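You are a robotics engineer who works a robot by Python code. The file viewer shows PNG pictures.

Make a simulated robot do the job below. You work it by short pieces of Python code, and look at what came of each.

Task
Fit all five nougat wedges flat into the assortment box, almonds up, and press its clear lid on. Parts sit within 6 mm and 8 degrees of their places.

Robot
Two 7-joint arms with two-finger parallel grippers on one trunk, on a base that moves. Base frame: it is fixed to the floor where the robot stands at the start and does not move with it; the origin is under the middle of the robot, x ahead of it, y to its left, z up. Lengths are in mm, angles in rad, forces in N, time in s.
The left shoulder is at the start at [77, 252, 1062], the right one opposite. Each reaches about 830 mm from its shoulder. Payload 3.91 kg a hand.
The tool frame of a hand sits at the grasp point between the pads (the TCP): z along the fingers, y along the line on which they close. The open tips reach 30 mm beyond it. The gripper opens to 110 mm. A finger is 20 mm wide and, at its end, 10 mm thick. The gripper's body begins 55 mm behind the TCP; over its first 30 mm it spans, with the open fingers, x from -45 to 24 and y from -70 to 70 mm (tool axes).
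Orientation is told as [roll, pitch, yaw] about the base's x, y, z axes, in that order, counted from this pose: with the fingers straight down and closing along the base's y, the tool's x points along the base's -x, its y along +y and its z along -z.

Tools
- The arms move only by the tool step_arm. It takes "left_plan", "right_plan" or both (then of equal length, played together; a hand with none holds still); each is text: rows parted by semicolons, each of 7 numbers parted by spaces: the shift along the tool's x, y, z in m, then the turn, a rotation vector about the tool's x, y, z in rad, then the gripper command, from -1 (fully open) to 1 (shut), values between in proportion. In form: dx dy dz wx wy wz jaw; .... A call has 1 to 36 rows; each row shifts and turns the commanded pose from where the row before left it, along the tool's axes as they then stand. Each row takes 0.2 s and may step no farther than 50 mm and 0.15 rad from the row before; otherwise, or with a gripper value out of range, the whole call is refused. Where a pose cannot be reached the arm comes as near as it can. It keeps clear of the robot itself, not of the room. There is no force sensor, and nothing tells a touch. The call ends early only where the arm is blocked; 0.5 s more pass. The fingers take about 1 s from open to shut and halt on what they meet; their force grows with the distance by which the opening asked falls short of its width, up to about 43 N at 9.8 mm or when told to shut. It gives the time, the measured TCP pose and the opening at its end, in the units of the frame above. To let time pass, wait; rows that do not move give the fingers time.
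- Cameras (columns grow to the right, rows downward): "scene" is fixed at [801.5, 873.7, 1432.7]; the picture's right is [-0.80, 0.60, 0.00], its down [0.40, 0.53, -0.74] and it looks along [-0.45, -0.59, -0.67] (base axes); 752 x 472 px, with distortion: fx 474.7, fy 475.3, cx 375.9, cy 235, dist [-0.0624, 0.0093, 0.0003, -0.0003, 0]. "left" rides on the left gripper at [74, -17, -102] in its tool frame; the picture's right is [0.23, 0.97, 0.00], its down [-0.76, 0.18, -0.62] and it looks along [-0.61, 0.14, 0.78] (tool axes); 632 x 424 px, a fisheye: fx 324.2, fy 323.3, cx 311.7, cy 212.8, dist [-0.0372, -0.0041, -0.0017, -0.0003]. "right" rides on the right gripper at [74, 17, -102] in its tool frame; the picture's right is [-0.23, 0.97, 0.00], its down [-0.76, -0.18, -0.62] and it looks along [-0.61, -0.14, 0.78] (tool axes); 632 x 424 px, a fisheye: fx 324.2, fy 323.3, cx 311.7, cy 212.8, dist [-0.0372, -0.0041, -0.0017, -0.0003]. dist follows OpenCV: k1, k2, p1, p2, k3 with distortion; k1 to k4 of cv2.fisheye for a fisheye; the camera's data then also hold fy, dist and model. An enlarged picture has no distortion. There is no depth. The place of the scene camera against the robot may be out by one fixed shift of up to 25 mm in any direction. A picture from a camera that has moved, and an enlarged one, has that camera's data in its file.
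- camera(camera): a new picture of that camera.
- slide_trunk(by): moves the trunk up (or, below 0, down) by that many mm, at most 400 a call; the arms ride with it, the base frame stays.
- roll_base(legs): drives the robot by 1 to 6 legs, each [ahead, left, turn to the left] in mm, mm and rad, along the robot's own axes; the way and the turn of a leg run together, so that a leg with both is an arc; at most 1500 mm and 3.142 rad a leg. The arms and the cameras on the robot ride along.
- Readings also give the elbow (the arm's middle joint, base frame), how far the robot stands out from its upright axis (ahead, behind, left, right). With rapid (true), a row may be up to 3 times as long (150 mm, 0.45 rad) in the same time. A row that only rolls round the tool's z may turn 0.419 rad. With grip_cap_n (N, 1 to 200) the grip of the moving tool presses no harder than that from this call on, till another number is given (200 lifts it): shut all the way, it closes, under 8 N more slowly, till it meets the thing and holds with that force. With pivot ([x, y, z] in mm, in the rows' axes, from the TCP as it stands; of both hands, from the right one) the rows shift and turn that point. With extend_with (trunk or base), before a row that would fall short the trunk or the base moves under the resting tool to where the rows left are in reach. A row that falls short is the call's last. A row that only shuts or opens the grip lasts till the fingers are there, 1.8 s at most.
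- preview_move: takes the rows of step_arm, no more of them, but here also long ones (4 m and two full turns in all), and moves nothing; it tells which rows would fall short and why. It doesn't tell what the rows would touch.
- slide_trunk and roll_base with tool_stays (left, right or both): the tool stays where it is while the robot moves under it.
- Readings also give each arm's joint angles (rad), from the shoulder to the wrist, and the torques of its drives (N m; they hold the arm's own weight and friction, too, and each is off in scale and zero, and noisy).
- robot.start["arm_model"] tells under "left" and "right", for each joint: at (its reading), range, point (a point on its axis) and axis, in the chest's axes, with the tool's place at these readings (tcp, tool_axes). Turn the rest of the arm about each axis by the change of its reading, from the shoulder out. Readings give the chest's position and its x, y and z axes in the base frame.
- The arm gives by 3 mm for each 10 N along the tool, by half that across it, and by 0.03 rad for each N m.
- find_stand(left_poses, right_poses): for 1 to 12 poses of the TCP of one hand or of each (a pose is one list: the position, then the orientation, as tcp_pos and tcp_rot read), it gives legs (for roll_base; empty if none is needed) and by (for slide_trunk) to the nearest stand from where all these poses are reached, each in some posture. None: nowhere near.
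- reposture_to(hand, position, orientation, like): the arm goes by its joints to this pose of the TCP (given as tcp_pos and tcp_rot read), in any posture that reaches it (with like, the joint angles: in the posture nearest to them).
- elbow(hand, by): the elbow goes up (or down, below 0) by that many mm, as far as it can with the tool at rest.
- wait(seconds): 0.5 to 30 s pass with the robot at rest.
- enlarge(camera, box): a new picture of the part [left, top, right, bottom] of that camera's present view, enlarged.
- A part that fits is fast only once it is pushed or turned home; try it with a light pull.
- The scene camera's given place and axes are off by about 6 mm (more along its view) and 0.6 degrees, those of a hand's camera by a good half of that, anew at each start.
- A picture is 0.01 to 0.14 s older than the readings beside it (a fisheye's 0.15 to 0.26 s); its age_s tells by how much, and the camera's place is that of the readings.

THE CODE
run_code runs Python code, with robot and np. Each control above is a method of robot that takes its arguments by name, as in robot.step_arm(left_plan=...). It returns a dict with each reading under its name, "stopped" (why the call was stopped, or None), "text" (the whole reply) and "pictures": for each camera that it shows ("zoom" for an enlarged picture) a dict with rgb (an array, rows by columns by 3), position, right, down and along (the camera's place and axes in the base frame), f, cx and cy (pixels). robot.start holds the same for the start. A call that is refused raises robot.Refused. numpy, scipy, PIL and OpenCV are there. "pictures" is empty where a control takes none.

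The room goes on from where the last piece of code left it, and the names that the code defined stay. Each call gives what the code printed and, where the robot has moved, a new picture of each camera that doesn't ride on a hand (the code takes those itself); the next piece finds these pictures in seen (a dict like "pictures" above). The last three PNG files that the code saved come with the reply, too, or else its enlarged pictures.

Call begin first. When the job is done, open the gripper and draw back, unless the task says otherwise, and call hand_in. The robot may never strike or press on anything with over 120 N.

Request:
begin()

```text
The code runs in /workdir/runs/start0.
time: 0.0
left_tcp_pos: [253.5, 391.0, 1133.0]
left_tcp_rot: [0.0, -0.001, 0.0]
left_grip_width: 109.8
left_joint angles: [1.187, 2.244, -0.007, 2.203, 2.436, -1.738, 0.483]
left_joint torques: [1.24, 7.98, 5.26, -5.4, -0.03, 0.02, 0.02]
left_elbow: [-21.2, 511.5, 1248.5]
right_tcp_pos: [430.1, 37.4, 1092.2]
right_tcp_rot: [0.0, 0.001, 0.001]
right_grip_width: 110.0
right_joint angles: [2.494, 0.089, -1.326, 1.513, -1.215, 1.85, -1.621]
right_joint torques: [17.71, 2.33, 7.26, -2.19, 0.04, 0.05, 0.09]
right_elbow: [389.8, -251.4, 1186.8]
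trunk travel left (down, up): [-325.0, 189.0]
robot x, y, heading: [-1.5, -1.5, -0.0]
stands out: [482.0, 311.0, 593.0, 319.0]
chest position: [59.1, -0.5, 1073.9]
chest axes: [[0.8457, 0.0, -0.5337], [0.0, 1.0, 0.0], [0.5337, 0.0, 0.8457]]
at 0 s; pictures: scene
```

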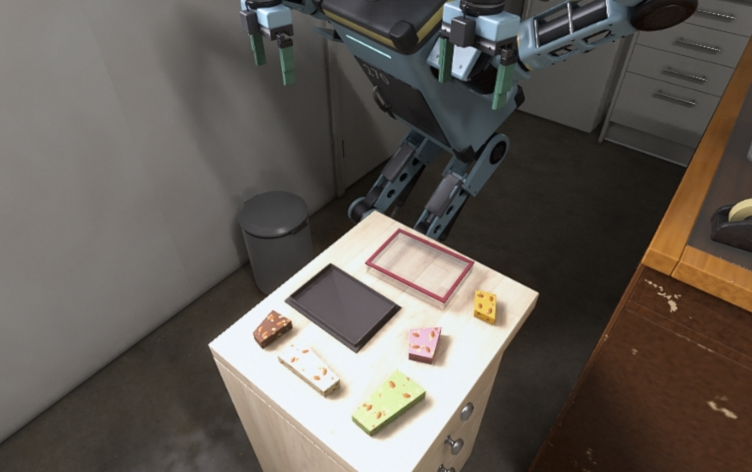

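```python
print(robot.start.keys())
print(robot.start['text'])
print(robot.start['arm_model'])
from PIL import Image
def save(p,name):
    Image.fromarray(p['rgb']).save(name)
z=robot.enlarge(camera='scene',box=[220,190,560,460])
print(z['text'])
p=z['pictures']['zoom']; save(p,'z.png')
print({k:v for k,v in p.items() if k!='rgb'}, p['rgb'].shape)
for c in ['left','right']:
    r=robot.camera(camera=c)
    p=r['pictures'][c]; save(p,c+'.png')
    print({k:v for k,v in p.items() if k!='rgb'})
```

```text
dict_keys(['stopped', 'text', 'time', 'left_tcp_pos', 'left_tcp_rot', 'left_grip_width', 'left_joint angles', 'left_joint torques', 'left_elbow', 'right_tcp_pos', 'right_tcp_rot', 'right_grip_width', 'right_joint angles', 'right_joint torques', 'right_elbow', 'trunk travel left (down, up)', 'robot x, y, heading', 'stands out', 'chest position', 'chest axes', 'pictures', 'arm_model'])
time: 0.0
left_tcp_pos: [253.5, 391.0, 1133.0]
left_tcp_rot: [0.0, -0.001, 0.0]
left_grip_width: 109.8
left_joint angles: [1.187, 2.244, -0.007, 2.203, 2.436, -1.738, 0.483]
left_joint torques: [1.24, 7.98, 5.26, -5.4, -0.03, 0.02, 0.02]
left_elbow: [-21.2, 511.5, 1248.5]
right_tcp_pos: [430.1, 37.4, 1092.2]
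right_tcp_rot: [0.0, 0.001, 0.001]
right_grip_width: 110.0
right_joint angles: [2.494, 0.089, -1.326, 1.513, -1.215, 1.85, -1.621]
right_joint torques: [17.71, 2.33, 7.26, -2.19, 0.04, 0.05, 0.09]
right_elbow: [389.8, -251.4, 1186.8]
trunk travel left (down, up): [-325.0, 189.0]
robot x, y, heading: [-1.5, -1.5, -0.0]
stands out: [482.0, 311.0, 593.0, 319.0]
chest position: [59.1, -0.5, 1073.9]
chest axes: [[0.8457, 0.0, -0.5337], [0.0, 1.0, 0.0], [0.5337, 0.0, 0.8457]]
{'left': {'at': [1.18613, 2.24502, -0.00698, 2.20348, 2.43735, -1.73887, 0.48363], 'range': [[-1.15192, 2.96706], [-0.40143, 2.56563], [-2.56563, 2.56563], [0.03491, 2.51327], [-2.86234, 2.86234], [-2.00713, 2.00713], [-3.00197, 3.00197]], 'point': [[20.0, 182.0, 0.0], [20.0, 252.0, 0.0], [-37.8, 330.0, 23.4], [-161.2, 512.1, 105.7], [-104.7, 486.0, 187.5], [30.9, 390.3, 314.4], [60.2, 390.3, 267.9]], 'axis': [[0.0, -1.0, 0.0], [0.3752, 0.0, 0.9269], [0.5787, -0.7812, -0.2342], [0.7215, 0.6243, -0.2995], [-0.6488, 0.4584, -0.6074], [-0.3932, -0.8853, -0.2482], [-0.5338, 0.0, 0.8456]], 'slides': [False, False, False, False, False, False, False], 'tcp': [132.3, 390.3, 153.7], 'tool_axes': [[-0.8456, -0.0001, -0.5338], [0.0, 1.0, -0.0001], [0.5338, 0.0, -0.8456]]}, 'right': {'at': [2.4939, 0.08901, -1.32645, 1.51303, -1.21457, 1.8504, -1.62211], 'range': [[-1.15192, 2.96706], [-0.40143, 2.56563], [-2.56563, 2.56563], [0.03491, 2.51327], [-2.86234, 2.86234], [-2.00713, 2.00713], [-3.00197, 3.00197]], 'point': [[20.0, -182.0, 0.0], [20.0, -252.0, 0.0], [80.0, -260.9, 79.3], [215.8, -252.6, 270.8], [223.6, -162.6, 319.8], [201.5, 37.9, 374.2], [230.8, 37.9, 327.7]], 'axis': [[0.0, -1.0, 0.0], [0.7975, 0.0, -0.6033], [0.6009, -0.0889, 0.7943], [-0.7868, -0.241, 0.5683], [-0.1059, 0.9597, 0.2603], [-0.8443, 0.0515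, -0.5334], [0.5342, 0.0007, -0.8454]], 'slides': [False, False, False, False, False, False, False], 'tcp': [303.0, 38.0, 213.5], 'tool_axes': [[-0.8454, 0.0002, -0.5342], [-0.0002, 1.0, 0.0007], [0.5342, 0.0007, -0.8454]]}}
1.71 times; it has an f, cx and cy of its own
{'position': array([ 801.5,  873.7, 1432.7]), 'right': array([-0.7969,  0.6041,  0.    ]), 'down': array([ 0.4037,  0.5326, -0.7439]), 'along': array([-0.4494, -0.5928, -0.6683]), 'f': 813.0, 'cx': 350.6, 'cy': 77.6, 'age_s': 0.092} (472, 752, 3)
{'position': array([ 179.7,  372.9, 1235.2]), 'right': array([-2.282e-01,  9.736e-01, -4.000e-04]), 'down': array([0.7612, 0.1787, 0.6235]), 'along': array([ 0.6071,  0.142 , -0.7819]), 'f': 324.2, 'cx': 311.7, 'cy': 212.8, 'fy': 323.3, 'dist': array([-0.0372, -0.0041, -0.0017, -0.0003]), 'model': 'fisheye', 'age_s': 0.194}
{'position': array([ 354.7,   54.9, 1193.9]), 'right': array([2.276e-01, 9.738e-01, 5.000e-04]), 'down': array([ 0.7616, -0.1783,  0.623 ]), 'along': array([ 0.6067, -0.1415, -0.7822]), 'f': 324.2, 'cx': 311.7, 'cy': 212.8, 'fy': 323.3, 'dist': array([-0.0372, -0.0041, -0.0017, -0.0003]), 'model': 'fisheye', 'age_s': 0.186}
at 0 s; pictures: z.png, left.png, right.png
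```

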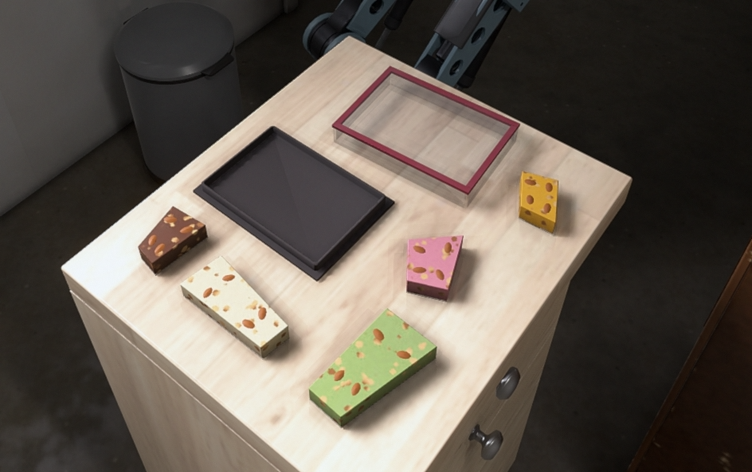

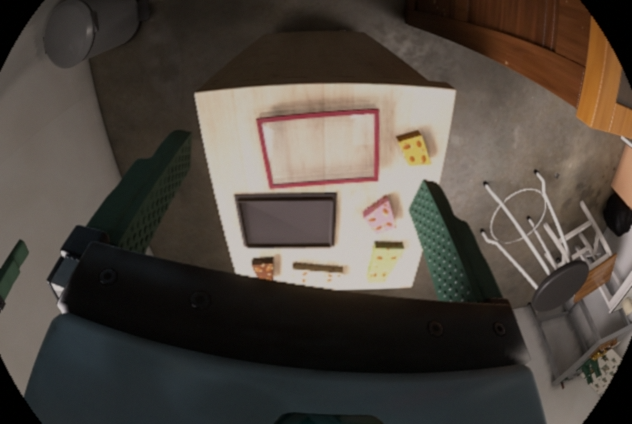

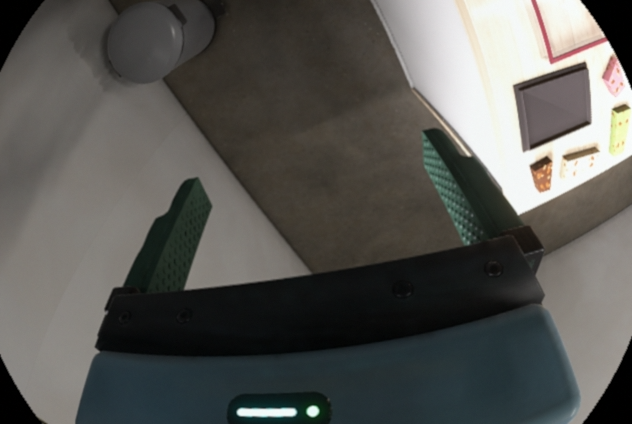

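```python
import cv2, pickle
from scipy.spatial.transform import Rotation as Rot
def ray(p,uv):
    uv=np.atleast_2d(np.array(uv,float))
    K=np.array([[p['f'],0,p['cx']],[0,p.get('fy',p['f']),p['cy']],[0,0,1]])
    if 'dist' in p and p.get('model')=='fisheye':
        n=cv2.fisheye.undistortPoints(uv.reshape(-1,1,2),K,np.array(p['dist'],float)).reshape(-1,2)
    elif 'dist' in p:
        n=cv2.undistortPoints(uv.reshape(-1,1,2),K,np.array(p['dist'],float)).reshape(-1,2)
    else:
        n=(uv-[p['cx'],p['cy']])/p['f']
    d=n[:,:1]*p['right']+n[:,1:]*p['down']+p['along']
    return d/np.linalg.norm(d,axis=1,keepdims=True)
def onz(p,uv,z):
    d=ray(p,uv); o=np.array(p['position'])
    return o+d*((z-o[2])/d[:,2:3])
def proj(p,P):
    P=np.atleast_2d(np.array(P,float))-p['position']
    R=np.array([p['right'],p['down'],p['along']])
    c=P@R.T
    K=np.array([[p['f'],0,p['cx']],[0,p.get('fy',p['f']),p['cy']],[0,0,1]])
    if 'dist' in p and p.get('model')=='fisheye':
        r=np.hypot(c[:,0],c[:,1]); th=np.arctan2(r,c[:,2]); k=p['dist']
        td=th*(1+k[0]*th**2+k[1]*th**4+k[2]*th**6+k[3]*th**8)
        s=td/np.maximum(r,1e-9)
        return np.c_[K[0,0]*c[:,0]*s+K[0,2],K[1,1]*c[:,1]*s+K[1,2]]
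    elif 'dist' in p:
        return cv2.projectPoints(c,np.zeros(3),np.zeros(3),K,np.array(p['dist'],float))[0].reshape(-1,2)
    return np.c_[p['f']*c[:,0]/c[:,2]+p['cx'],p['f']*c[:,1]/c[:,2]+p['cy']]
def tri(obs):
    A=np.zeros((3,3));b=np.zeros(3);L=[]
    for p,uv in obs:
        d=ray(p,uv)[0];o=np.array(p['position']);M=np.eye(3)-np.outer(d,d);A+=M;b+=M@o;L.append((M,o))
    X=np.linalg.solve(A,b)
    return X,[round(float(np.linalg.norm(M@(X-o))),1) for M,o in L]
np.set_printoptions(precision=2,suppress=True,linewidth=150)
zs=p0=z['pictures']['zoom']
z1=robot.enlarge(camera='scene',box=[270,240,420,360])['pictures']['zoom'];save(z1,'z1.png')
z2=robot.enlarge(camera='scene',box=[350,215,510,330])['pictures']['zoom'];save(z2,'z2.png')
z3=robot.enlarge(camera='left',box=[180,70,470,300])['pictures']['zoom'];save(z3,'z3.png')
```

```text
at 0 s; pictures: z1.png, z2.png, z3.png
```

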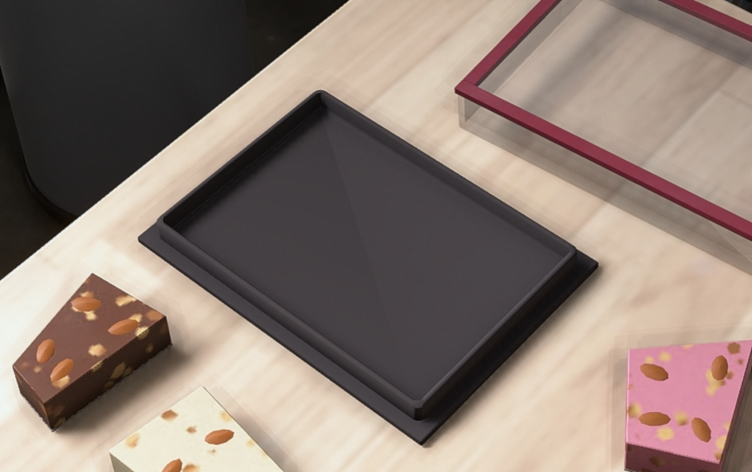

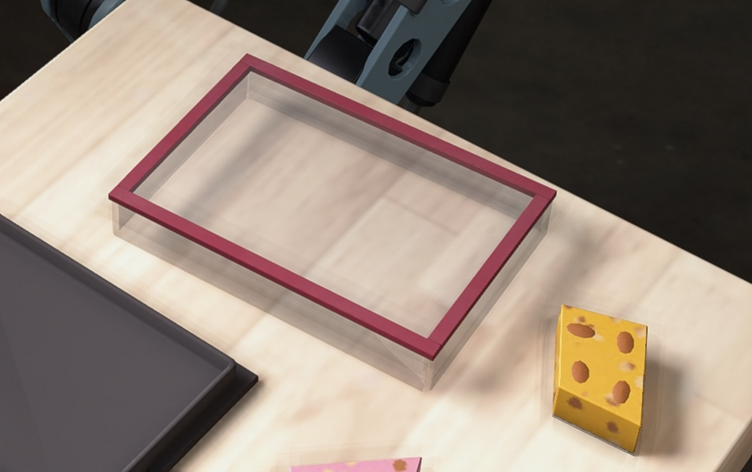

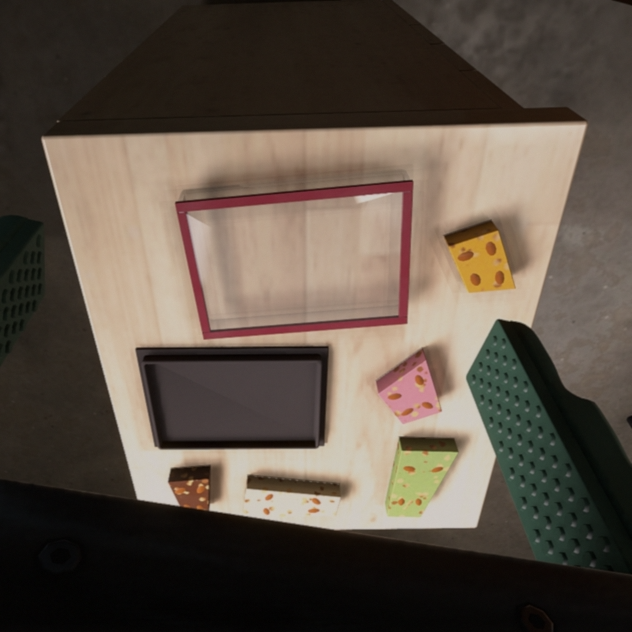

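```python
for a,b in [((247,54),(177,203)),((556,193),(412,181)),((433,356),(407,323)),((109,195),(204,337))]:
    print(tri([(z2,a),(z3,b)]))
print('flange')
for a,b in [((598,264),(329,347)),((422,443),(325,447))]:
    print(tri([(z1,a),(z3,b)]))
print('table')
for a,b in [((351,36),(43,137)),((632,178),(586,123))]:
    print(tri([(zs,a),(z3,b)]))
```

```text
(array([350.38, 343.44, 829.37]), [5.9, 5.9])
(array([299.95, 498.04, 826.48]), [4.7, 4.7])
(array([408.58, 534.69, 829.36]), [4.6, 4.6])
(array([457.85, 378.93, 829.01]), [6.3, 6.3])
flange
(array([459.52, 486.12, 807.3 ]), [5.3, 5.3])
(array([573.89, 515.21, 810.88]), [5.9, 5.9])
table
(array([334.06, 247.11, 804.83]), [7.7, 7.7])
(array([243.04, 607.37, 800.7 ]), [3.4, 3.4])
at 0 s; pictures: none, as the robot has not moved
```

```python
R0=np.diag([-1.,1,-1])
def Rof(rpy): return Rot.from_euler('xyz',rpy).as_matrix()@R0
def rpyof(R): return Rot.from_matrix(R@R0).as_euler('xyz')
S={'last':robot.start,'jaw':{'left':-1.,'right':-1.}}
def pose(h='left',r=None):
    r=r or S['last']; return np.array(r[h+'_tcp_pos'],float),Rof(r[h+'_tcp_rot'])
def jw(w): return float(np.clip(1-w/55.,-1,1))
def rows_to(P,R,P1,R1,jaw,step=35.,rstep=0.12,nmin=1):
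    rv=Rot.from_matrix(R.T@R1).as_rotvec()
    n=max(nmin,int(np.ceil(np.linalg.norm(P1-P)/step)),int(np.ceil(np.linalg.norm(rv)/rstep)))
    rows=[];Rc=R.copy();dR=Rot.from_rotvec(rv/n).as_matrix()
    for i in range(n):
        d=Rc.T@((P1-P)/n)/1000
        rows.append(list(d)+list(rv/n)+[jaw]);Rc=Rc@dR
    return rows
def fmt(rows): return '; '.join(' '.join('%.6f'%v for v in r) for r in rows)
def show(h='left'):
    r=S['last'];print('t',r['time'],h,r[h+'_tcp_pos'],r[h+'_tcp_rot'],'w',r[h+'_grip_width'],'q',r[h+'_joint angles'],'stopped',r['stopped'])
def run(rows,h='left',**kw):
    for i in range(0,len(rows),36):
        r=robot.step_arm(**{h+'_plan':fmt(rows[i:i+36])},**kw);S['last']=r
        if r['stopped']:
            print('STOPPED',r['stopped']);print(r['text']);break
    S['jaw'][h]=rows[-1][6]
    return r
def move(P1,R1=None,h='left',jaw=None,step=35.,rstep=0.12,quiet=False,**kw):
    P,R=pose(h)
    if R1 is None:R1=R
    if jaw is None: jaw=S['jaw'][h]
    r=run(rows_to(P,R,np.array(P1,float),R1,jaw,step,rstep),h,**kw)
    if not quiet: show(h)
    return r
def prev(P1,R1,h='left'):
    P,R=pose(h)
    r=robot.preview_move(**{h+'_plan':fmt(rows_to(P,R,np.array(P1,float),R1,S['jaw'][h],50,0.15)[:36])})
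    print(r['text']);return r
def Rz(a): return Rot.from_euler('z',a).as_matrix()
def Rt(yaw,pitch=0,roll=0): return Rof([roll,pitch,yaw])
prev([520,480,1040],Rt(0.31,0.45))
prev([620,560,830],Rt(0.31,0))
prev([620,560,830],Rt(1.8,0))
prev([620,560,830],Rt(-1.3,0))
```

```text
every row is in reach
every row is in reach
every row is in reach
every row is in reach
at 0 s; pictures: scene
```

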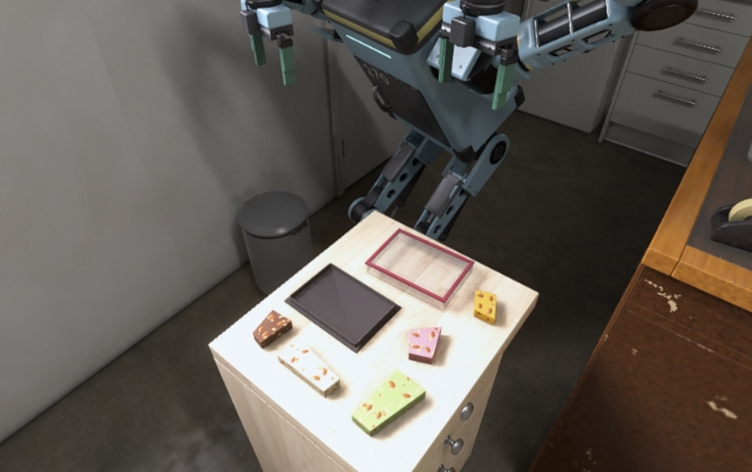

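```python
move([530,500,1040],Rt(0.31,0.45))
V={}
def snap(name,box=None,cam='left',savepng=True):
    if box is None:
        r=robot.camera(camera=cam);p=r['pictures'][cam]
    else:
        r=robot.enlarge(camera=cam,box=[int(v) for v in box]);p=r['pictures']['zoom']
    p=dict(p);p['tcp']=pose('left');p['cam']=cam;p['w']=S['last']['left_grip_width']
    V[name]=p
    if savepng: save(p,name+'.png')
    return p
snap('a0');p=snap('a1',[130,0,500,290]);print({k:v for k,v in p.items() if k!='rgb'},p['rgb'].shape)
```

```text
t 2.4 left [531.3, 499.6, 1039.7] [-0.004, 0.449, 0.306] w 109.8 q [-0.374, 2.484, 0.464, 0.763, 2.44, -1.974, 0.117] stopped None
{'position': array([ 513.9,  477.5, 1162.5]), 'right': array([-0.49,  0.87,  0.1 ]), 'down': array([0.86, 0.46, 0.23]), 'along': array([ 0.15,  0.19, -0.97]), 'f': 381.4, 'cx': 307.7, 'cy': 445.8, 'age_s': 0.215, 'tcp': (array([ 531.3,  499.6, 1039.7]), array([[-0.86, -0.3 , -0.41],
       [-0.27,  0.95, -0.13],
       [ 0.43, -0.  , -0.9 ]])), 'cam': 'left', 'w': 109.8} (632, 632, 3)
at 2 s; pictures: scene, a0.png, a1.png
```

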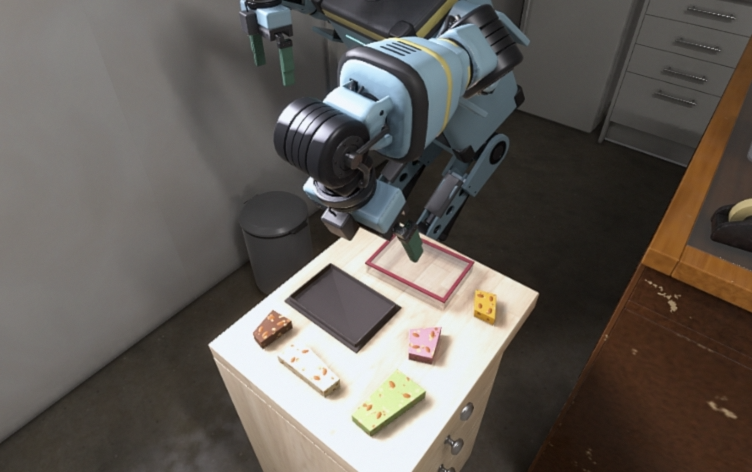

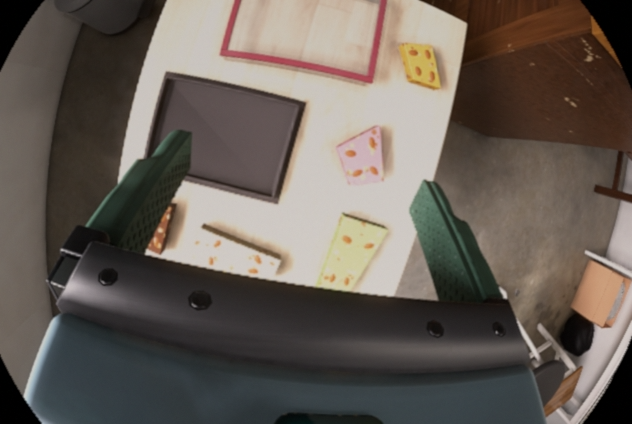

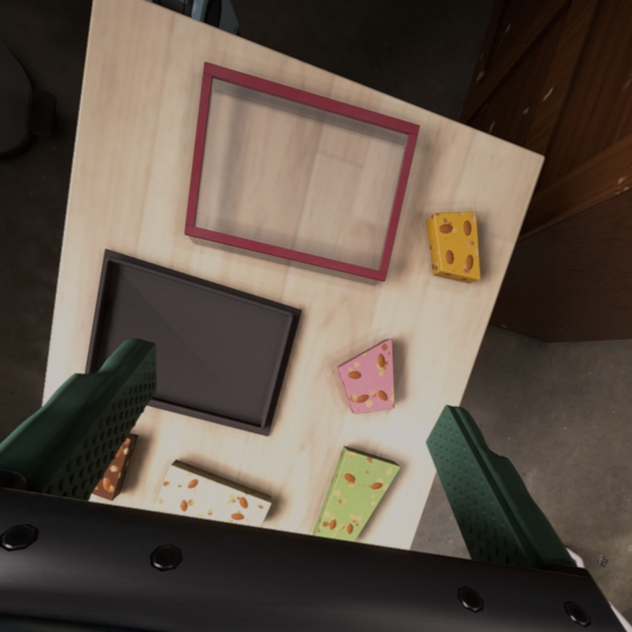

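```python
def views(tag):
    snap(tag+'1',[150,0,470,280],savepng=True)
    snap(tag+'2',[190,20,330,160],savepng=False);snap(tag+'3',[300,20,440,160],savepng=False)
    snap(tag+'4',[190,130,330,270],savepng=False);snap(tag+'5',[300,130,440,270],savepng=False)
views('a')
move([610,470,1000],Rt(0.31,0.35));views('b')
move([580,590,1000],Rt(0.55,0.35));views('c')
move([470,420,980],Rt(0.0,0.3));views('d')
```

```text
t 3.8 left [577.6, 482.0, 1013.3] [0.001, 0.388, 0.314] w 109.8 q [-0.6, 2.564, 0.77, 0.489, 2.265, -2.011, 0.117] stopped None
t 4.6 left [577.9, 497.4, 1011.2] [0.004, 0.381, 0.353] w 109.8 q [-0.641, 2.576, 0.761, 0.38, 2.26, -2.03, 0.072] stopped None
t 6.8 left [469.6, 420.7, 980.3] [0.003, 0.292, 0.003] w 109.8 q [-0.195, 2.161, 0.719, 1.607, 2.1, -1.703, 0.415] stopped None
at 7 s; pictures: scene, b1.png, c1.png, d1.png
```

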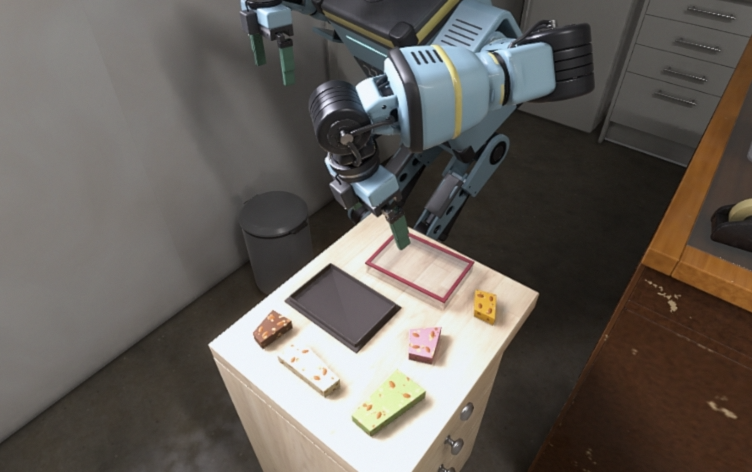

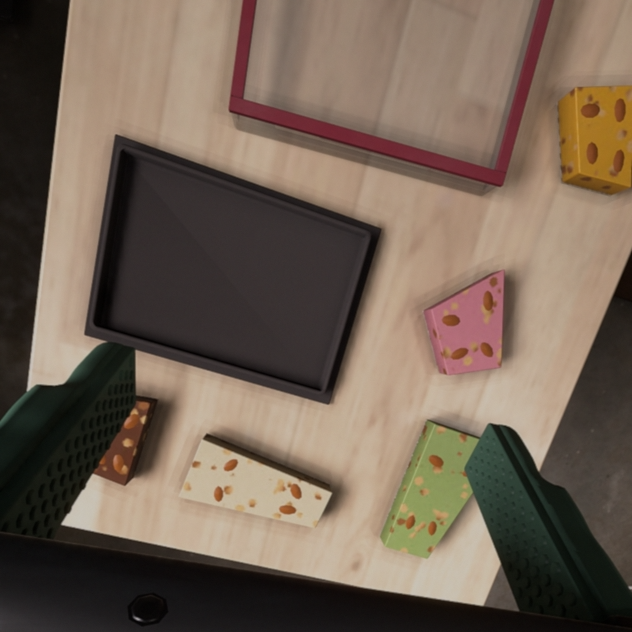

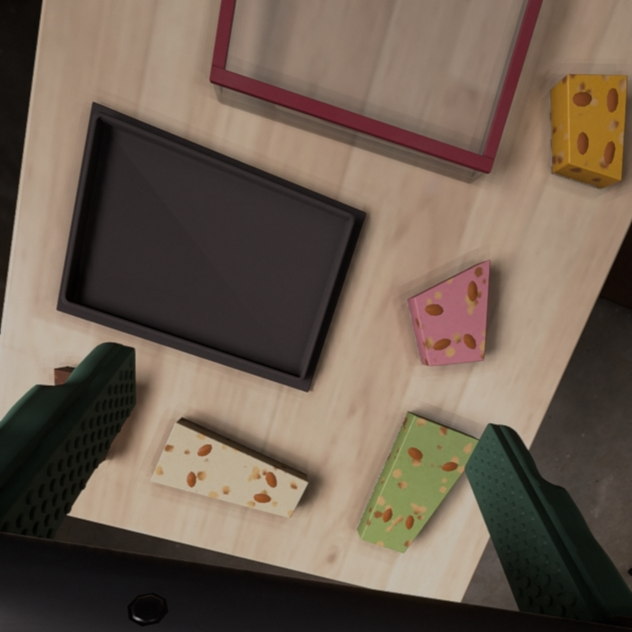

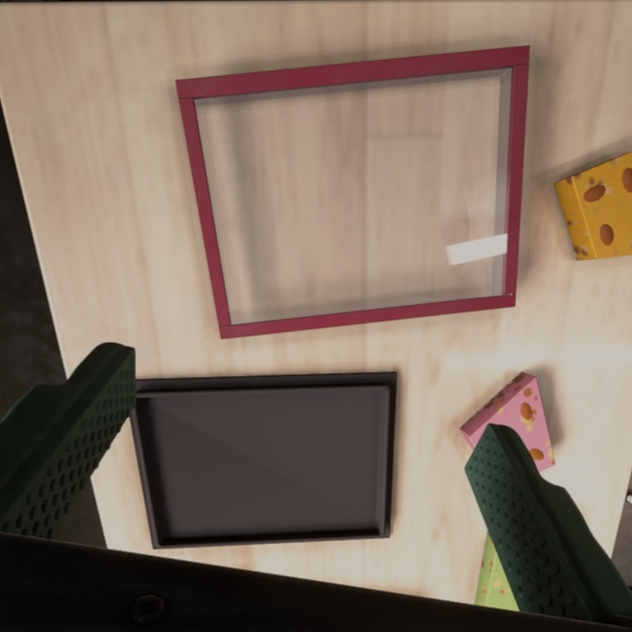

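```python
from scipy.optimize import least_squares
AM=robot.start['arm_model']
def fk(q,h='left',r=None,allp=False):
    r=r or S['last'];m=AM[h]
    R=np.eye(3);t=np.zeros(3);pts=[]
    for i in range(7):
        a=np.array(m['axis'][i]);a=a/np.linalg.norm(a);p=np.array(m['point'][i])
        pts.append(R@p+t)
        Ri=Rot.from_rotvec(a*(q[i]-m['at'][i])).as_matrix()
        t=t+R@(p-Ri@p);R=R@Ri
    C=np.array(r['chest axes']).T;c=np.array(r['chest position'])
    P=C@(R@np.array(m['tcp'])+t)+c;Rr=C@R@np.array(m['tool_axes']).T
    if allp:return P,Rr,np.array(pts)@C.T+c
    return P,Rr
q=S['last']['left_joint angles'];print(fk(q,allp=True),pose())
print(S['last']['text'])
def ik(P,R,q0,h='left',wm=0.0):
    rg=np.array(AM[h]['range']);mid=rg.mean(1);half=(rg[:,1]-rg[:,0])/2
    def f(q):
        p,r=fk(q,h)
        return np.r_[(p-P)/5,Rot.from_matrix(r@R.T).as_rotvec()*40,wm*((q-mid)/half)**3]
    s=least_squares(f,np.clip(q0,rg[:,0]+1e-3,rg[:,1]-1e-3),bounds=(rg[:,0],rg[:,1]),max_nfev=80)
    return s.x,np.linalg.norm(s.fun[:6]),np.min(np.minimum(s.x-rg[:,0],rg[:,1]-s.x))
rng=np.random.default_rng(0);rg=np.array(AM['left']['range'])
for i in range(14):
    q,e,m=ik(np.array([550,470,850]),Rt(0.31),rng.uniform(rg[:,0],rg[:,1]),wm=0.5)
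    if e<0.3: print(q,round(e,2),round(m,2),fk(q,allp=True)[2][3])
```

```text
(array([468.49, 420.74, 980.55]), array([[-0.96, -0.  , -0.29],
       [-0.  ,  1.  ,  0.  ],
       [ 0.29,  0.  , -0.96]]), array([[  76.49,  182.1 , 1061.69],
       [  76.49,  252.1 , 1061.69],
       [ 114.79,  335.06, 1102.  ],
       [ 231.75,  517.59, 1192.35],
       [ 333.5 ,  503.13, 1190.97],
       [ 523.23,  420.4 , 1162.52],
       [ 507.36,  420.49, 1109.9 ]])) (array([469.6, 420.7, 980.3]), array([[-0.96, -0.  , -0.29],
       [-0.  ,  1.  ,  0.  ],
       [ 0.29,  0.  , -0.96]]))
time: 6.8
left_tcp_pos: [469.6, 420.7, 980.3]
left_tcp_rot: [0.003, 0.292, 0.003]
left_grip_width: 109.8
left_joint angles: [-0.195, 2.161, 0.719, 1.607, 2.1, -1.703, 0.415]
left_joint torques: [15.21, 8.11, 7.77, -3.21, 0.14, -0.3, 0.01]
left_elbow: [232.6, 520.2, 1190.0]
right_tcp_pos: [430.1, 37.4, 1092.2]
right_tcp_rot: [0.0, 0.001, 0.001]
right_grip_width: 110.0
right_joint angles: [2.498, 0.087, -1.325, 1.51, -1.213, 1.854, -1.623]
right_joint torques: [17.85, 2.14, 7.17, -2.14, 0.04, 0.04, 0.11]
right_elbow: [386.4, -254.6, 1186.9]
left joints allow a turn about the tool's z of: [3.491, -2.793]
trunk travel left (down, up): [-325.0, 189.0]
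robot x, y, heading: [-1.5, -1.5, -0.0]
stands out: [581.0, 312.0, 595.0, 319.0]
chest position: [59.6, 0.1, 1072.4]
chest axes: [[0.8447, 0.0, -0.5353], [0.0, 1.0, 0.0], [0.5353, 0.0, 0.8447]]
[ 2.22 -0.24  1.76  1.44 -1.67 -1.42 -0.87] 0.01 0.16 [ 405.94  200.53 1083.4 ]
[ 2.22 -0.24  1.76  1.44 -1.67 -1.42 -0.87] 0.01 0.16 [ 405.94  200.53 1083.4 ]
[-0.52  2.14  0.75  1.44 -1.24  1.22 -2.56] 0.01 0.42 [ 260.75  520.98 1135.27]
[ 2.07  1.12 -1.55  1.44 -1.59  1.54 -2.51] 0.0 0.47 [ 249.06  538.07 1051.53]
[ 2.07  1.12 -1.55  1.44 -1.59  1.54 -2.51] 0.0 0.47 [ 249.06  538.07 1051.53]
[-0.52  2.14  0.76  1.44  1.89 -1.23  0.58] 0.0 0.43 [ 260.48  521.53 1133.94]
[ 2.07  1.12 -1.55  1.44 -1.59  1.54 -2.51] 0.0 0.47 [ 249.06  538.07 1051.53]
[ 2.03  1.12 -1.48  1.44  1.52 -1.56  0.63] 0.0 0.45 [ 248.92  537.88 1045.59]
at 7 s; pictures: none, as the robot has not moved
```

```python
def move(P1,R1=None,h='left',jaw=None,step=35.,rstep=0.12,quiet=False,**kw):
    P,R=pose(h)
    if R1 is None:R1=R
    if jaw is None: jaw=S['jaw'][h]
    r=run(rows_to(P,R,np.array(P1,float),R1,jaw,step,rstep),h,**kw)
    P,R=pose(h);e=np.linalg.norm(P-P1);a=np.linalg.norm(Rot.from_matrix(R.T@R1).as_rotvec())
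    if not quiet: show(h)
    if e>4 or a>0.03: print('SHORT',round(e,1),round(a,3),[l for l in r['text'].split('\n') if ':' not in l or 'row' in l or 'short' in l])
    return r
move([560,440,960],Rt(0.2,0.15));views('e')
move([530,560,970],Rt(1.3,0.3));views('f')
move([580,450,960],Rt(1.7,0.25));views('g')
```

```text
t 8.0 left [557.9, 439.1, 958.7] [0.001, 0.153, 0.195] w 109.8 q [-0.377, 2.309, 0.745, 1.264, 2.124, -1.546, 0.405] stopped None
t 10.5 left [530.3, 560.4, 968.9] [0.0, 0.305, 1.306] w 109.8 q [-0.367, 2.164, 0.637, 0.925, 2.335, -1.639, 1.066] stopped None
t 11.9 left [578.9, 452.2, 960.8] [-0.007, 0.249, 1.692] w 109.8 q [-0.307, 2.264, 0.609, 1.222, 2.358, -1.335, 1.724] stopped None
at 12 s; pictures: scene, e1.png, f1.png, g1.png
```

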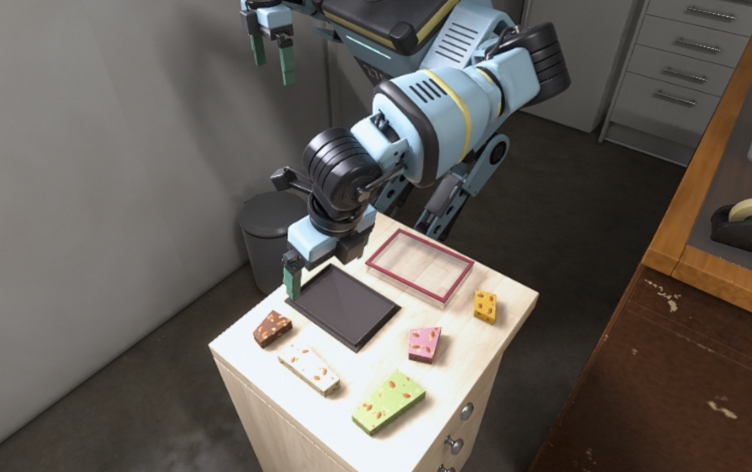

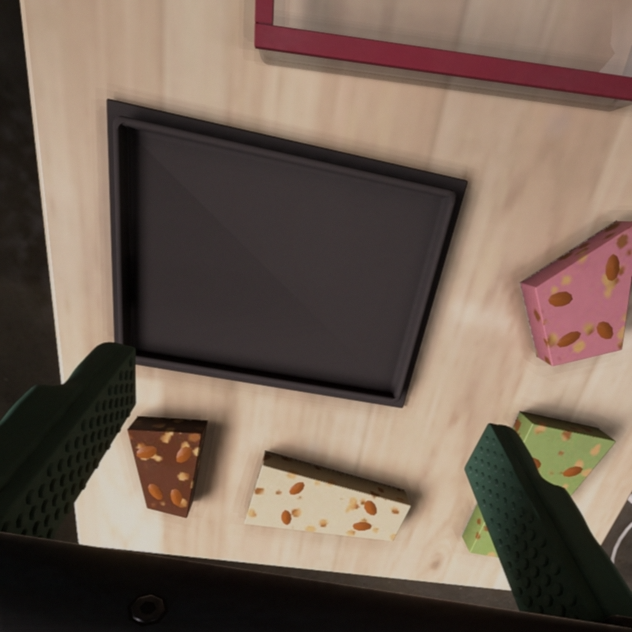

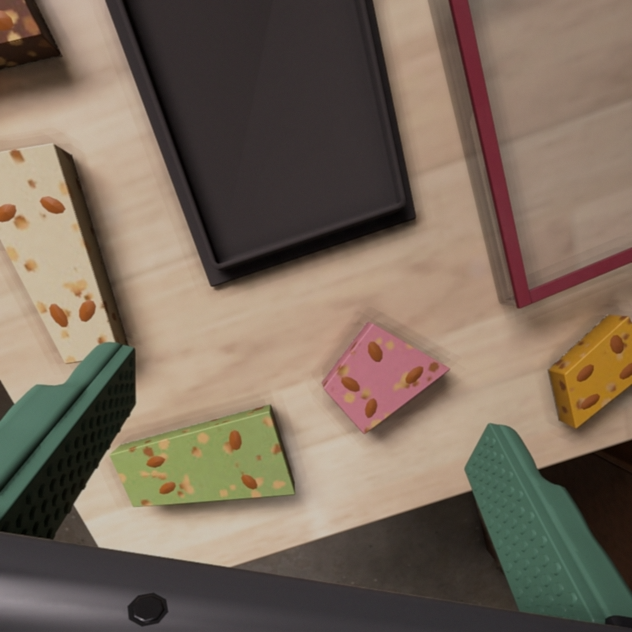

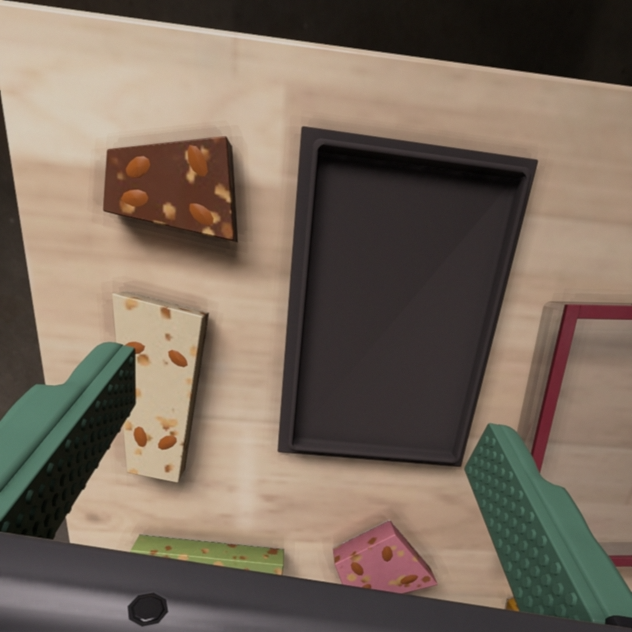

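```python
move([400,580,970],Rt(1.7,0.35));views('h')
move([430,470,1000],Rt(2.6,0.4));views('i')
move([450,480,1000],Rt(0.6,0.3),quiet=True)
move([460,480,1000],Rt(-1.2,0.35));views('j')
move([540,500,980],Rt(-1.4,0.35));views('k')
```

```text
t 14.0 left [400.2, 577.1, 970.2] [0.005, 0.351, 1.71] w 109.8 q [0.421, 1.527, 0.466, 1.501, 1.868, -1.857, 1.723] stopped None
t 16.1 left [429.2, 470.9, 1000.5] [-0.003, 0.4, 2.595] w 109.8 q [0.435, 1.461, 0.567, 1.977, 1.707, -1.621, 2.997] stopped None
t 23.4 left [460.0, 479.0, 999.9] [-0.001, 0.351, -1.201] w 109.8 q [-0.072, 2.063, 0.696, 1.759, 1.723, -1.765, -0.731] stopped None
t 24.5 left [538.0, 500.0, 978.5] [0.002, 0.348, -1.395] w 109.8 q [-0.265, 2.215, 0.724, 1.463, 1.709, -1.588, -1.059] stopped None
at 24 s; pictures: scene, i1.png, j1.png, k1.png
```

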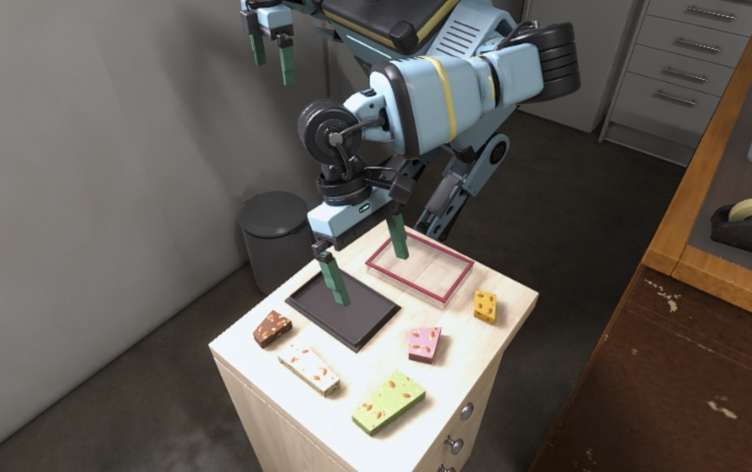

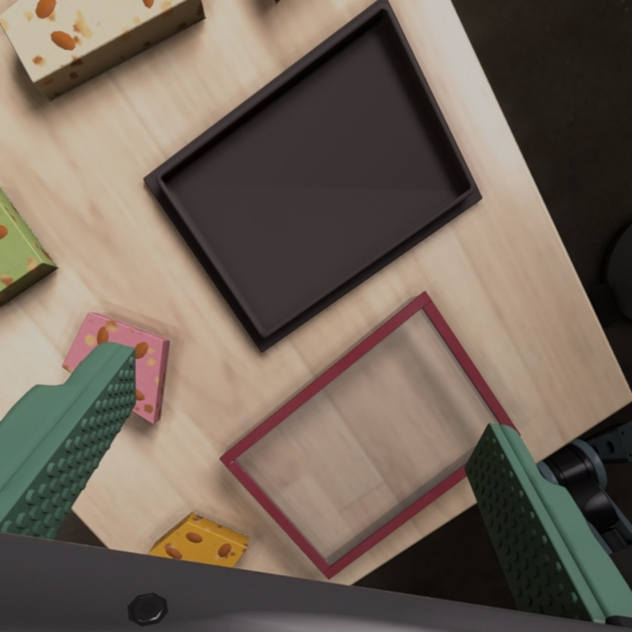

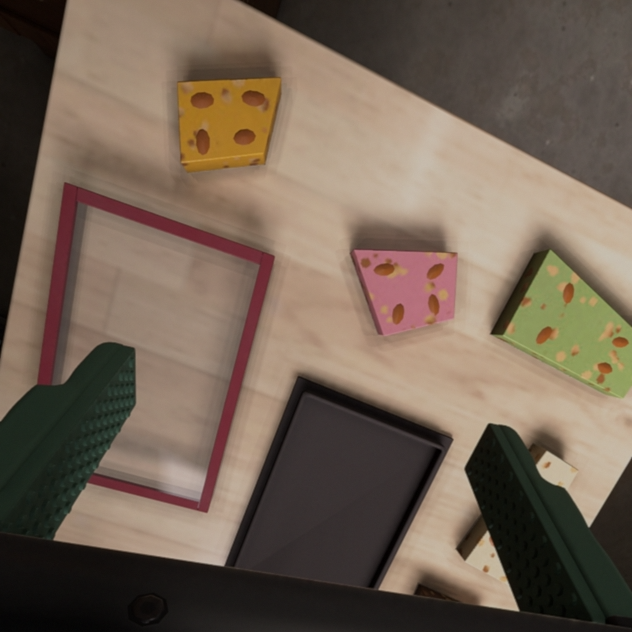

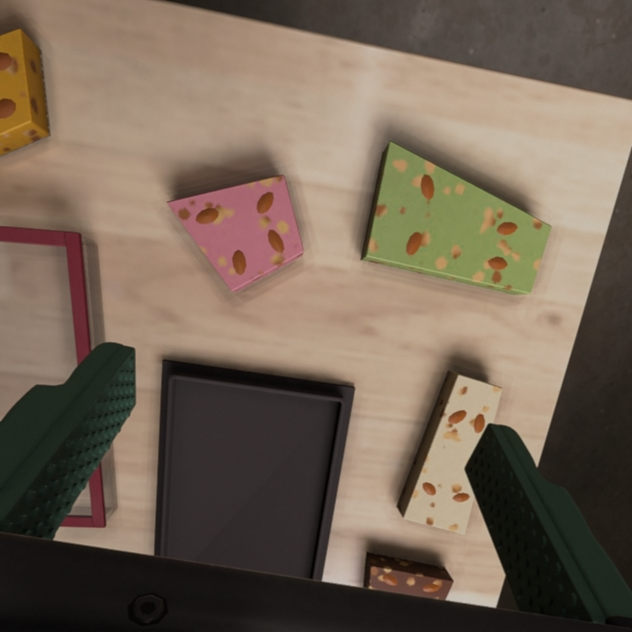

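```python
pickle.dump(V,open('V.pkl','wb'))
def rect(p,z,x0,x1,y0,y1,res=0.25):
    # image: columns = +y, rows = +x  (as seen from above)
    ys=np.arange(y0,y1,res);xs=np.arange(x0,x1,res)
    Y,X=np.meshgrid(ys,xs);P=np.c_[X.ravel(),Y.ravel(),np.full(X.size,z)]
    uv=proj(p,P).astype(np.float32)
    return cv2.remap(p['rgb'],uv[:,0].reshape(X.shape),uv[:,1].reshape(X.shape),cv2.INTER_CUBIC,borderValue=(0,0,0))
sift=cv2.SIFT_create(contrastThreshold=0.015)
F={}
for k,p in V.items():
    if k[1] in '2345':
        c=onz(p,[[0,0],[631,0],[631,631],[0,631]],818)
        x0,y0=np.maximum(c.min(0)[:2],[250,240]);x1,y1=np.minimum(c.max(0)[:2],[740,730])
        if x1-x0<20 or y1-y0<20: continue
        im=rect(p,818,x0,x1,y0,y1,0.25)
        g=cv2.cvtColor(im,cv2.COLOR_RGB2GRAY)
        m=cv2.erode((im.sum(2)>0).astype(np.uint8),np.ones((15,15)))
        kp,de=sift.detectAndCompute(g,m)
        if not kp: continue
        pt=np.array([q.pt for q in kp]);W=np.c_[x0+pt[:,1]*.25,y0+pt[:,0]*.25,np.full(len(pt),818)]
        F[k[0]]=F.get(k[0],[])+[(k,W[i],proj(p,W[i])[0],de[i],kp[i].size,kp[i].angle) for i in range(len(kp))]
print({k:len(v) for k,v in F.items()})
M=[]
ks=sorted(F)
for i,a in enumerate(ks):
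    for b in ks[i+1:]:
        Da=np.array([f[3] for f in F[a]]);Db=np.array([f[3] for f in F[b]])
        Wa=np.array([f[1] for f in F[a]]);Wb=np.array([f[1] for f in F[b]])
        D=np.sqrt(np.maximum((Da**2).sum(1)[:,None]+(Db**2).sum(1)[None]-2*Da@Db.T,0))
        d=np.linalg.norm(Wa[:,None]-Wb[None],axis=2)
        D[d>22]=1e4;n=0
        for u in range(len(Da)):
            v=D[u].argmin()
            if D[u,v]>170: continue
            oth=D[u][np.linalg.norm(Wb-Wb[v],axis=1)>1.0].min()
            da=abs((F[a][u][5]-F[b][v][5]+180)%360-180)
            if D[u,v]<0.65*oth and da<12 and 0.8<F[a][u][4]/F[b][v][4]<1.25:
                M.append((F[a][u][0],F[a][u][2],F[b][v][0],F[b][v][2]));n+=1
        print(a+b,n,end='; ')
print(len(M))
```

```text
{'a': 1228, 'b': 1083, 'c': 1078, 'd': 554, 'e': 705, 'f': 836, 'g': 982, 'h': 924, 'i': 1109, 'j': 702, 'k': 764}
ab 188; ac 167; ad 7; ae 62; af 100; ag 44; ah 57; ai 57; aj 87; ak 136; bc 362; bd 7; be 118; bf 97; bg 73; bh 27; bi 9; bj 37; bk 147; cd 6; ce 90; cf 132; cg 54; ch 24; ci 13; cj 52; ck 154; de 9; df 4; dg 2; dh 3; di 16; dj 15; dk 1; ef 7; eg 97; eh 2; ei 5; ej 3; ek 61; fg 3; fh 18; fi 12; fj 34; fk 151; gh 2; gi 5; gj 5; gk 51; hi 40; hj 71; hk 15; ij 94; ik 15; jk 33; 3081
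at 24 s; pictures: none, as the robot has not moved
```

```python
def camR(p): return np.array([p['right'],p['down'],p['along']]).T
def orth(R):
    u,s,vt=np.linalg.svd(R);return u@vt
tags=sorted(F);ti={t:i for i,t in enumerate(tags)}
def ncoord(p,uv): 
    v=np.r_[(uv[0]-p['cx'])/p['f'],(uv[1]-p['cy'])/p['f'],1];return v/np.linalg.norm(v)
A_i=np.array([ti[m[0][0]] for m in M]);B_i=np.array([ti[m[2][0]] for m in M])
A_n=np.array([ncoord(V[m[0]],m[1]) for m in M]);B_n=np.array([ncoord(V[m[2]],m[3]) for m in M])
for t in 'ab':
    for j in '12345':
        p=V[t+j];P,R=p['tcp'];print(t+j,R.T@(p['position']-P),Rot.from_matrix(R.T@orth(camR(p))).as_rotvec()*1000,p['f'],p['cx'],p['cy'])
```

```text
a1 [  74.25  -16.23 -100.47] [-565.49 -448.65 1289.88] 465.0 320.2 472.9
a2 [  74.25  -16.23 -100.47] [-565.49 -448.65 1289.88] 1097.4 536.0 813.3
a3 [  74.25  -16.23 -100.47] [-565.49 -448.65 1289.88] 1084.8 69.6 810.7
a4 [  74.25  -16.23 -100.47] [-565.49 -448.65 1289.88] 1352.4 552.1 375.7
a5 [  74.25  -16.23 -100.47] [-565.49 -448.65 1289.88] 1344.6 50.3 375.9
b1 [  74.4   -20.18 -102.38] [-565.11 -449.67 1287.27] 465.0 320.2 472.9
b2 [  74.4   -20.18 -102.38] [-565.11 -449.67 1287.27] 1097.4 536.0 813.3
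b3 [  74.4   -20.18 -102.38] [-565.11 -449.67 1287.27] 1084.8 69.6 810.7
b4 [  74.4   -20.18 -102.38] [-565.11 -449.67 1287.27] 1352.4 552.1 375.7
b5 [  74.4   -20.18 -102.38] [-565.11 -449.67 1287.27] 1344.6 50.3 375.9
at 24 s; pictures: none, as the robot has not moved
```

```python
for t in tags:
    p=V[t+'1'];P,R=p['tcp'];print(t,R.T@(p['position']-P),Rot.from_matrix(R.T@orth(camR(p))).as_rotvec()*1000)
r=robot.camera(camera='left');print(r.keys(),r['text'])
for i in range(3):
    r=robot.wait(seconds=0.5);S['last']=r;show();p=robot.camera(camera='left')['pictures']['left'];P,R=pose();print(p['position'],R.T@(p['position']-P),Rot.from_matrix(R.T@orth(camR(p))).as_rotvec()*1000,r['robot x, y, heading'],r['chest position'])
```

```text
a [  74.25  -16.23 -100.47] [-565.49 -448.65 1289.88]
b [  74.4   -20.18 -102.38] [-565.11 -449.67 1287.27]
c [  75.57  -16.18 -102.08] [-568.03 -449.01 1288.46]
d [  74.53  -17.97 -100.87] [-567.79 -449.36 1286.09]
e [  72.81  -17.   -102.21] [-569.27 -449.12 1287.38]
f [  73.53  -18.29 -103.08] [-567.18 -452.   1287.42]
g [  74.2   -16.8  -102.67] [-567.39 -449.15 1286.64]
h [  74.11  -18.19 -102.35] [-565.67 -451.17 1287.96]
i [  74.86  -16.09 -102.49] [-567.35 -451.36 1288.65]
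j [  74.5   -17.01 -100.17] [-566.7  -451.34 1285.69]
k [  73.48  -15.18 -102.84] [-567.14 -449.66 1290.16]
dict_keys(['stopped', 'text', 'taken', 'pictures']) taken
t 25.0 left [538.1, 500.5, 978.0] [0.0, 0.348, -1.397] w 109.8 q [-0.265, 2.215, 0.724, 1.461, 1.709, -1.59, -1.061] stopped None
[ 516.7  531.1 1099.7] [  73.31  -15.79 -102.86] [-566.88 -449.81 1288.54] [-1.5, -1.5, -0.0] [59.1, -0.2, 1073.1]
t 25.5 left [538.1, 500.4, 978.0] [0.0, 0.348, -1.397] w 109.8 q [-0.265, 2.215, 0.724, 1.461, 1.709, -1.59, -1.061] stopped None
[ 516.7  531.1 1099.6] [  73.37  -15.77 -102.74] [-566.86 -449.82 1288.41] [-1.5, -1.5, -0.0] [59.2, -0.2, 1073.1]
t 26.0 left [538.1, 500.5, 978.0] [0.0, 0.348, -1.397] w 109.8 q [-0.265, 2.215, 0.724, 1.461, 1.709, -1.59, -1.061] stopped None
[ 516.7  531.1 1099.7] [  73.31  -15.79 -102.86] [-566.87 -449.8  1288.31] [-1.5, -1.5, -0.0] [59.2, -0.2, 1073.1]
at 26 s; pictures: scene
```

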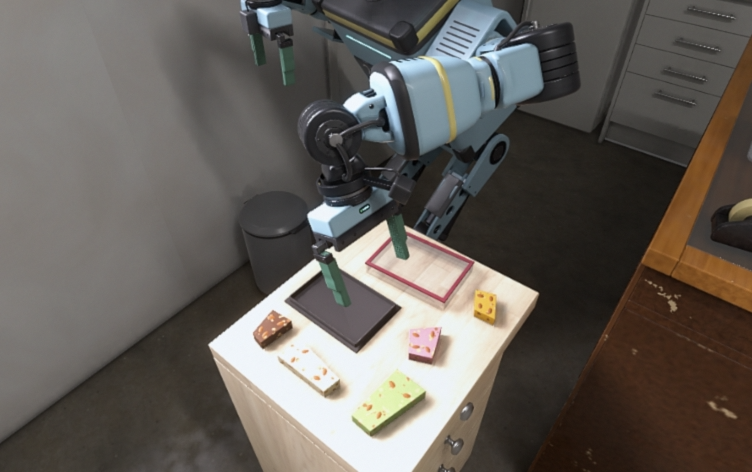

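```python
Tn=np.array([74.,-17,-102]);Rn=Rot.from_rotvec(np.array([-567.0,-450.0,1287.8])/1000).as_matrix()
def toolfrom(p):
    # tool pose from the camera reading and the TCP reading, averaged
    Rc=orth(camR(p));R1=Rc@Rn.T;P1=p['position']-R1@Tn;P2,R2=p['tcp']
    w=0.5 if np.linalg.norm(P1-P2)<2.6 else 0.15
    Rm=R1@Rot.from_rotvec(w*Rot.from_matrix(R1.T@R2).as_rotvec()).as_matrix()
    return P1*(1-w)+P2*w,Rm
TP=[toolfrom(V[t+'1']) for t in tags]
def cams(x):
    Rh=Rn@Rot.from_rotvec(x[3:6]/1000).as_matrix();Th=Tn+x[:3]
    O=[];RR=[]
    for i,(P,R) in enumerate(TP):
        d=x[6+6*i:12+6*i];Ri=Rot.from_rotvec(d[3:]/1000).as_matrix()@R
        O.append(P+d[:3]+Ri@Th);RR.append(Ri@Rh)
    return np.array(O),np.array(RR)
def epi(x):
    O,RR=cams(x)
    a=np.einsum('nij,nj->ni',RR[A_i],A_n);b=np.einsum('nij,nj->ni',RR[B_i],B_n)
    bl=O[B_i]-O[A_i];n=np.cross(a,b);nn=np.linalg.norm(n,axis=1)
    t=(np.cross(bl,b)*n).sum(1)/nn**2
    return (bl*n).sum(1)/nn, O[A_i]+a*t[:,None]
good=np.ones(len(M),bool)
def res(x):
    e,_=epi(x);e=e[good]/0.2
    e=np.sign(e)*np.sqrt(2*np.log1p(e*e/2))
    return np.r_[e*0.6,x[:3]/3,x[3:6]/6,(x[6:].reshape(-1,6)/[.55,.55,.55,1.5,1.5,1.5]).ravel()]
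x=np.zeros(6+6*len(tags))
s0=least_squares(lambda x:np.r_[epi(x)[0]/1.,x[:3]/3,x[3:6]/6,(x[6:].reshape(-1,6)/[.55,.55,.55,1.5,1.5,1.5]).ravel()],x,loss='soft_l1')
s=least_squares(res,s0.x);x=s.x
e,X=epi(x);print(x[:6],np.percentile(abs(e),[50,80,95]));print(x[6:].reshape(-1,6))
print('sd',np.sqrt(np.diag(np.linalg.inv(s.jac.T@s.jac)))[:6])
h,b=np.histogram(X[abs(e)<0.2,2],np.arange(790,835,1));print(list(zip(b,h)))
```

```text
[ 2.38  2.5   3.49  2.38 -4.54 -2.2 ] [0.08 0.4  4.77]
[[-0.83 -0.26 -0.77  0.35  1.32  3.6 ]
 [ 0.7   2.05  0.6  -0.27  4.49  2.75]
 [-0.65 -0.18 -0.9   1.24 -4.94  0.94]
 [ 0.79  0.13 -0.5  -0.42 -0.88 -1.03]
 [ 0.64  0.44 -0.75 -0.68  0.25  0.94]
 [-0.61 -0.46  0.72 -0.33  0.69 -8.94]
 [-0.05 -1.21  0.9  -0.55 -0.23  1.32]
 [ 0.81 -0.03  0.22 -0.24 -0.67 -5.48]
 [ 0.41  0.61 -0.26  1.03  0.83 -9.2 ]
 [-1.6   0.08  0.53 -0.28  0.5  13.59]
 [ 0.39 -1.17  0.2   0.09 -0.71  1.31]]
sd [0.72 0.29 1.85 0.92 1.15 2.4 ]
[(np.int64(790), np.int64(0)), (np.int64(791), np.int64(0)), (np.int64(792), np.int64(2)), (np.int64(793), np.int64(0)), (np.int64(794), np.int64(2)), (np.int64(795), np.int64(2)), (np.int64(796), np.int64(1)), (np.int64(797), np.int64(6)), (np.int64(798), np.int64(5)), (np.int64(799), np.int64(5)), (np.int64(800), np.int64(10)), (np.int64(801), np.int64(25)), (np.int64(802), np.int64(52)), (np.int64(803), np.int64(18)), (np.int64(804), np.int64(19)), (np.int64(805), np.int64(9)), (np.int64(806), np.int64(6)), (np.int64(807), np.int64(6)), (np.int64(808), np.int64(4)), (np.int64(809), np.int64(2)), (np.int64(810), np.int64(7)), (np.int64(811), np.int64(5)), (np.int64(812), np.int64(7)), (np.int64(813), np.int64(6)), (np.int64(814), np.int64(9)), (np.int64(815), np.int64(17)), (np.int64(816), np.int64(21)), (np.int64(817), np.int64(23)),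 (np.int64(818), np.int64(13)), (np.int64(819), np.int64(34)), (np.int64(820), np.int64(111)), (np.int64(821), np.int64(607)), (np.int64(822), np.int64(947)), (np.int64(823), np.int64(131)), (np.int64(824), np.int64(51)), (np.int64(825), np.int64(38)), (np.int64(826), np.int64(8)), (np.int64(827), np.int64(8)), (np.int64(828), np.int64(4)), (np.int64(829), np.int64(3)), (np.int64(830), np.int64(1)), (np.int64(831), np.int64(0)), (np.int64(832), np.int64(0)), (np.int64(833), np.int64(0))]
at 26 s; pictures: none, as the robot has not moved
```

```python
def wait(s=0.5):
    r=robot.wait(seconds=s);S['last']=r;return r
def shiftest(p,q):
    g=[cv2.cvtColor(a['rgb'],cv2.COLOR_RGB2GRAY) for a in (p,q)]
    k1,d1=sift.detectAndCompute(g[0],None);k2,d2=sift.detectAndCompute(g[1],None)
    m=[a for a,b in cv2.BFMatcher().knnMatch(d1,d2,k=2) if a.distance<0.6*b.distance]
    d=np.array([np.subtract(k2[a.trainIdx].pt,k1[a.queryIdx].pt) for a in m]);return np.median(d,0),len(m)
p=snap('tmp',[300,20,440,160],savepng=False);print('k',shiftest(V['k3'],p))
move([500,520,980],Rt(0.2,0.3))
p=snap('tmp',[300,20,440,160],savepng=False);print(p['position'],p['right'],p['age_s'])
wait(1.0);show()
q=snap('tmp',[300,20,440,160],savepng=False);print(q['position'],q['right']);print(shiftest(p,q))
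views('l')
```

```text
k (array([1.09, 4.24]), 116)
t 29.1 left [500.4, 520.4, 979.4] [0.001, 0.306, 0.205] w 109.8 q [-0.295, 2.185, 0.67, 1.189, 2.105, -1.765, 0.236] stopped None
[ 465.1  495.1 1099.9] [-0.41  0.91  0.07] 0.188
t 30.1 left [500.6, 520.1, 979.6] [0.002, 0.304, 0.201] w 109.8 q [-0.295, 2.187, 0.67, 1.189, 2.105, -1.765, 0.234] stopped None
[ 465.1  495.  1100.1] [-0.41  0.91  0.07]
(array([2.21, 5.39]), 109)
at 30 s; pictures: scene, l1.png
```

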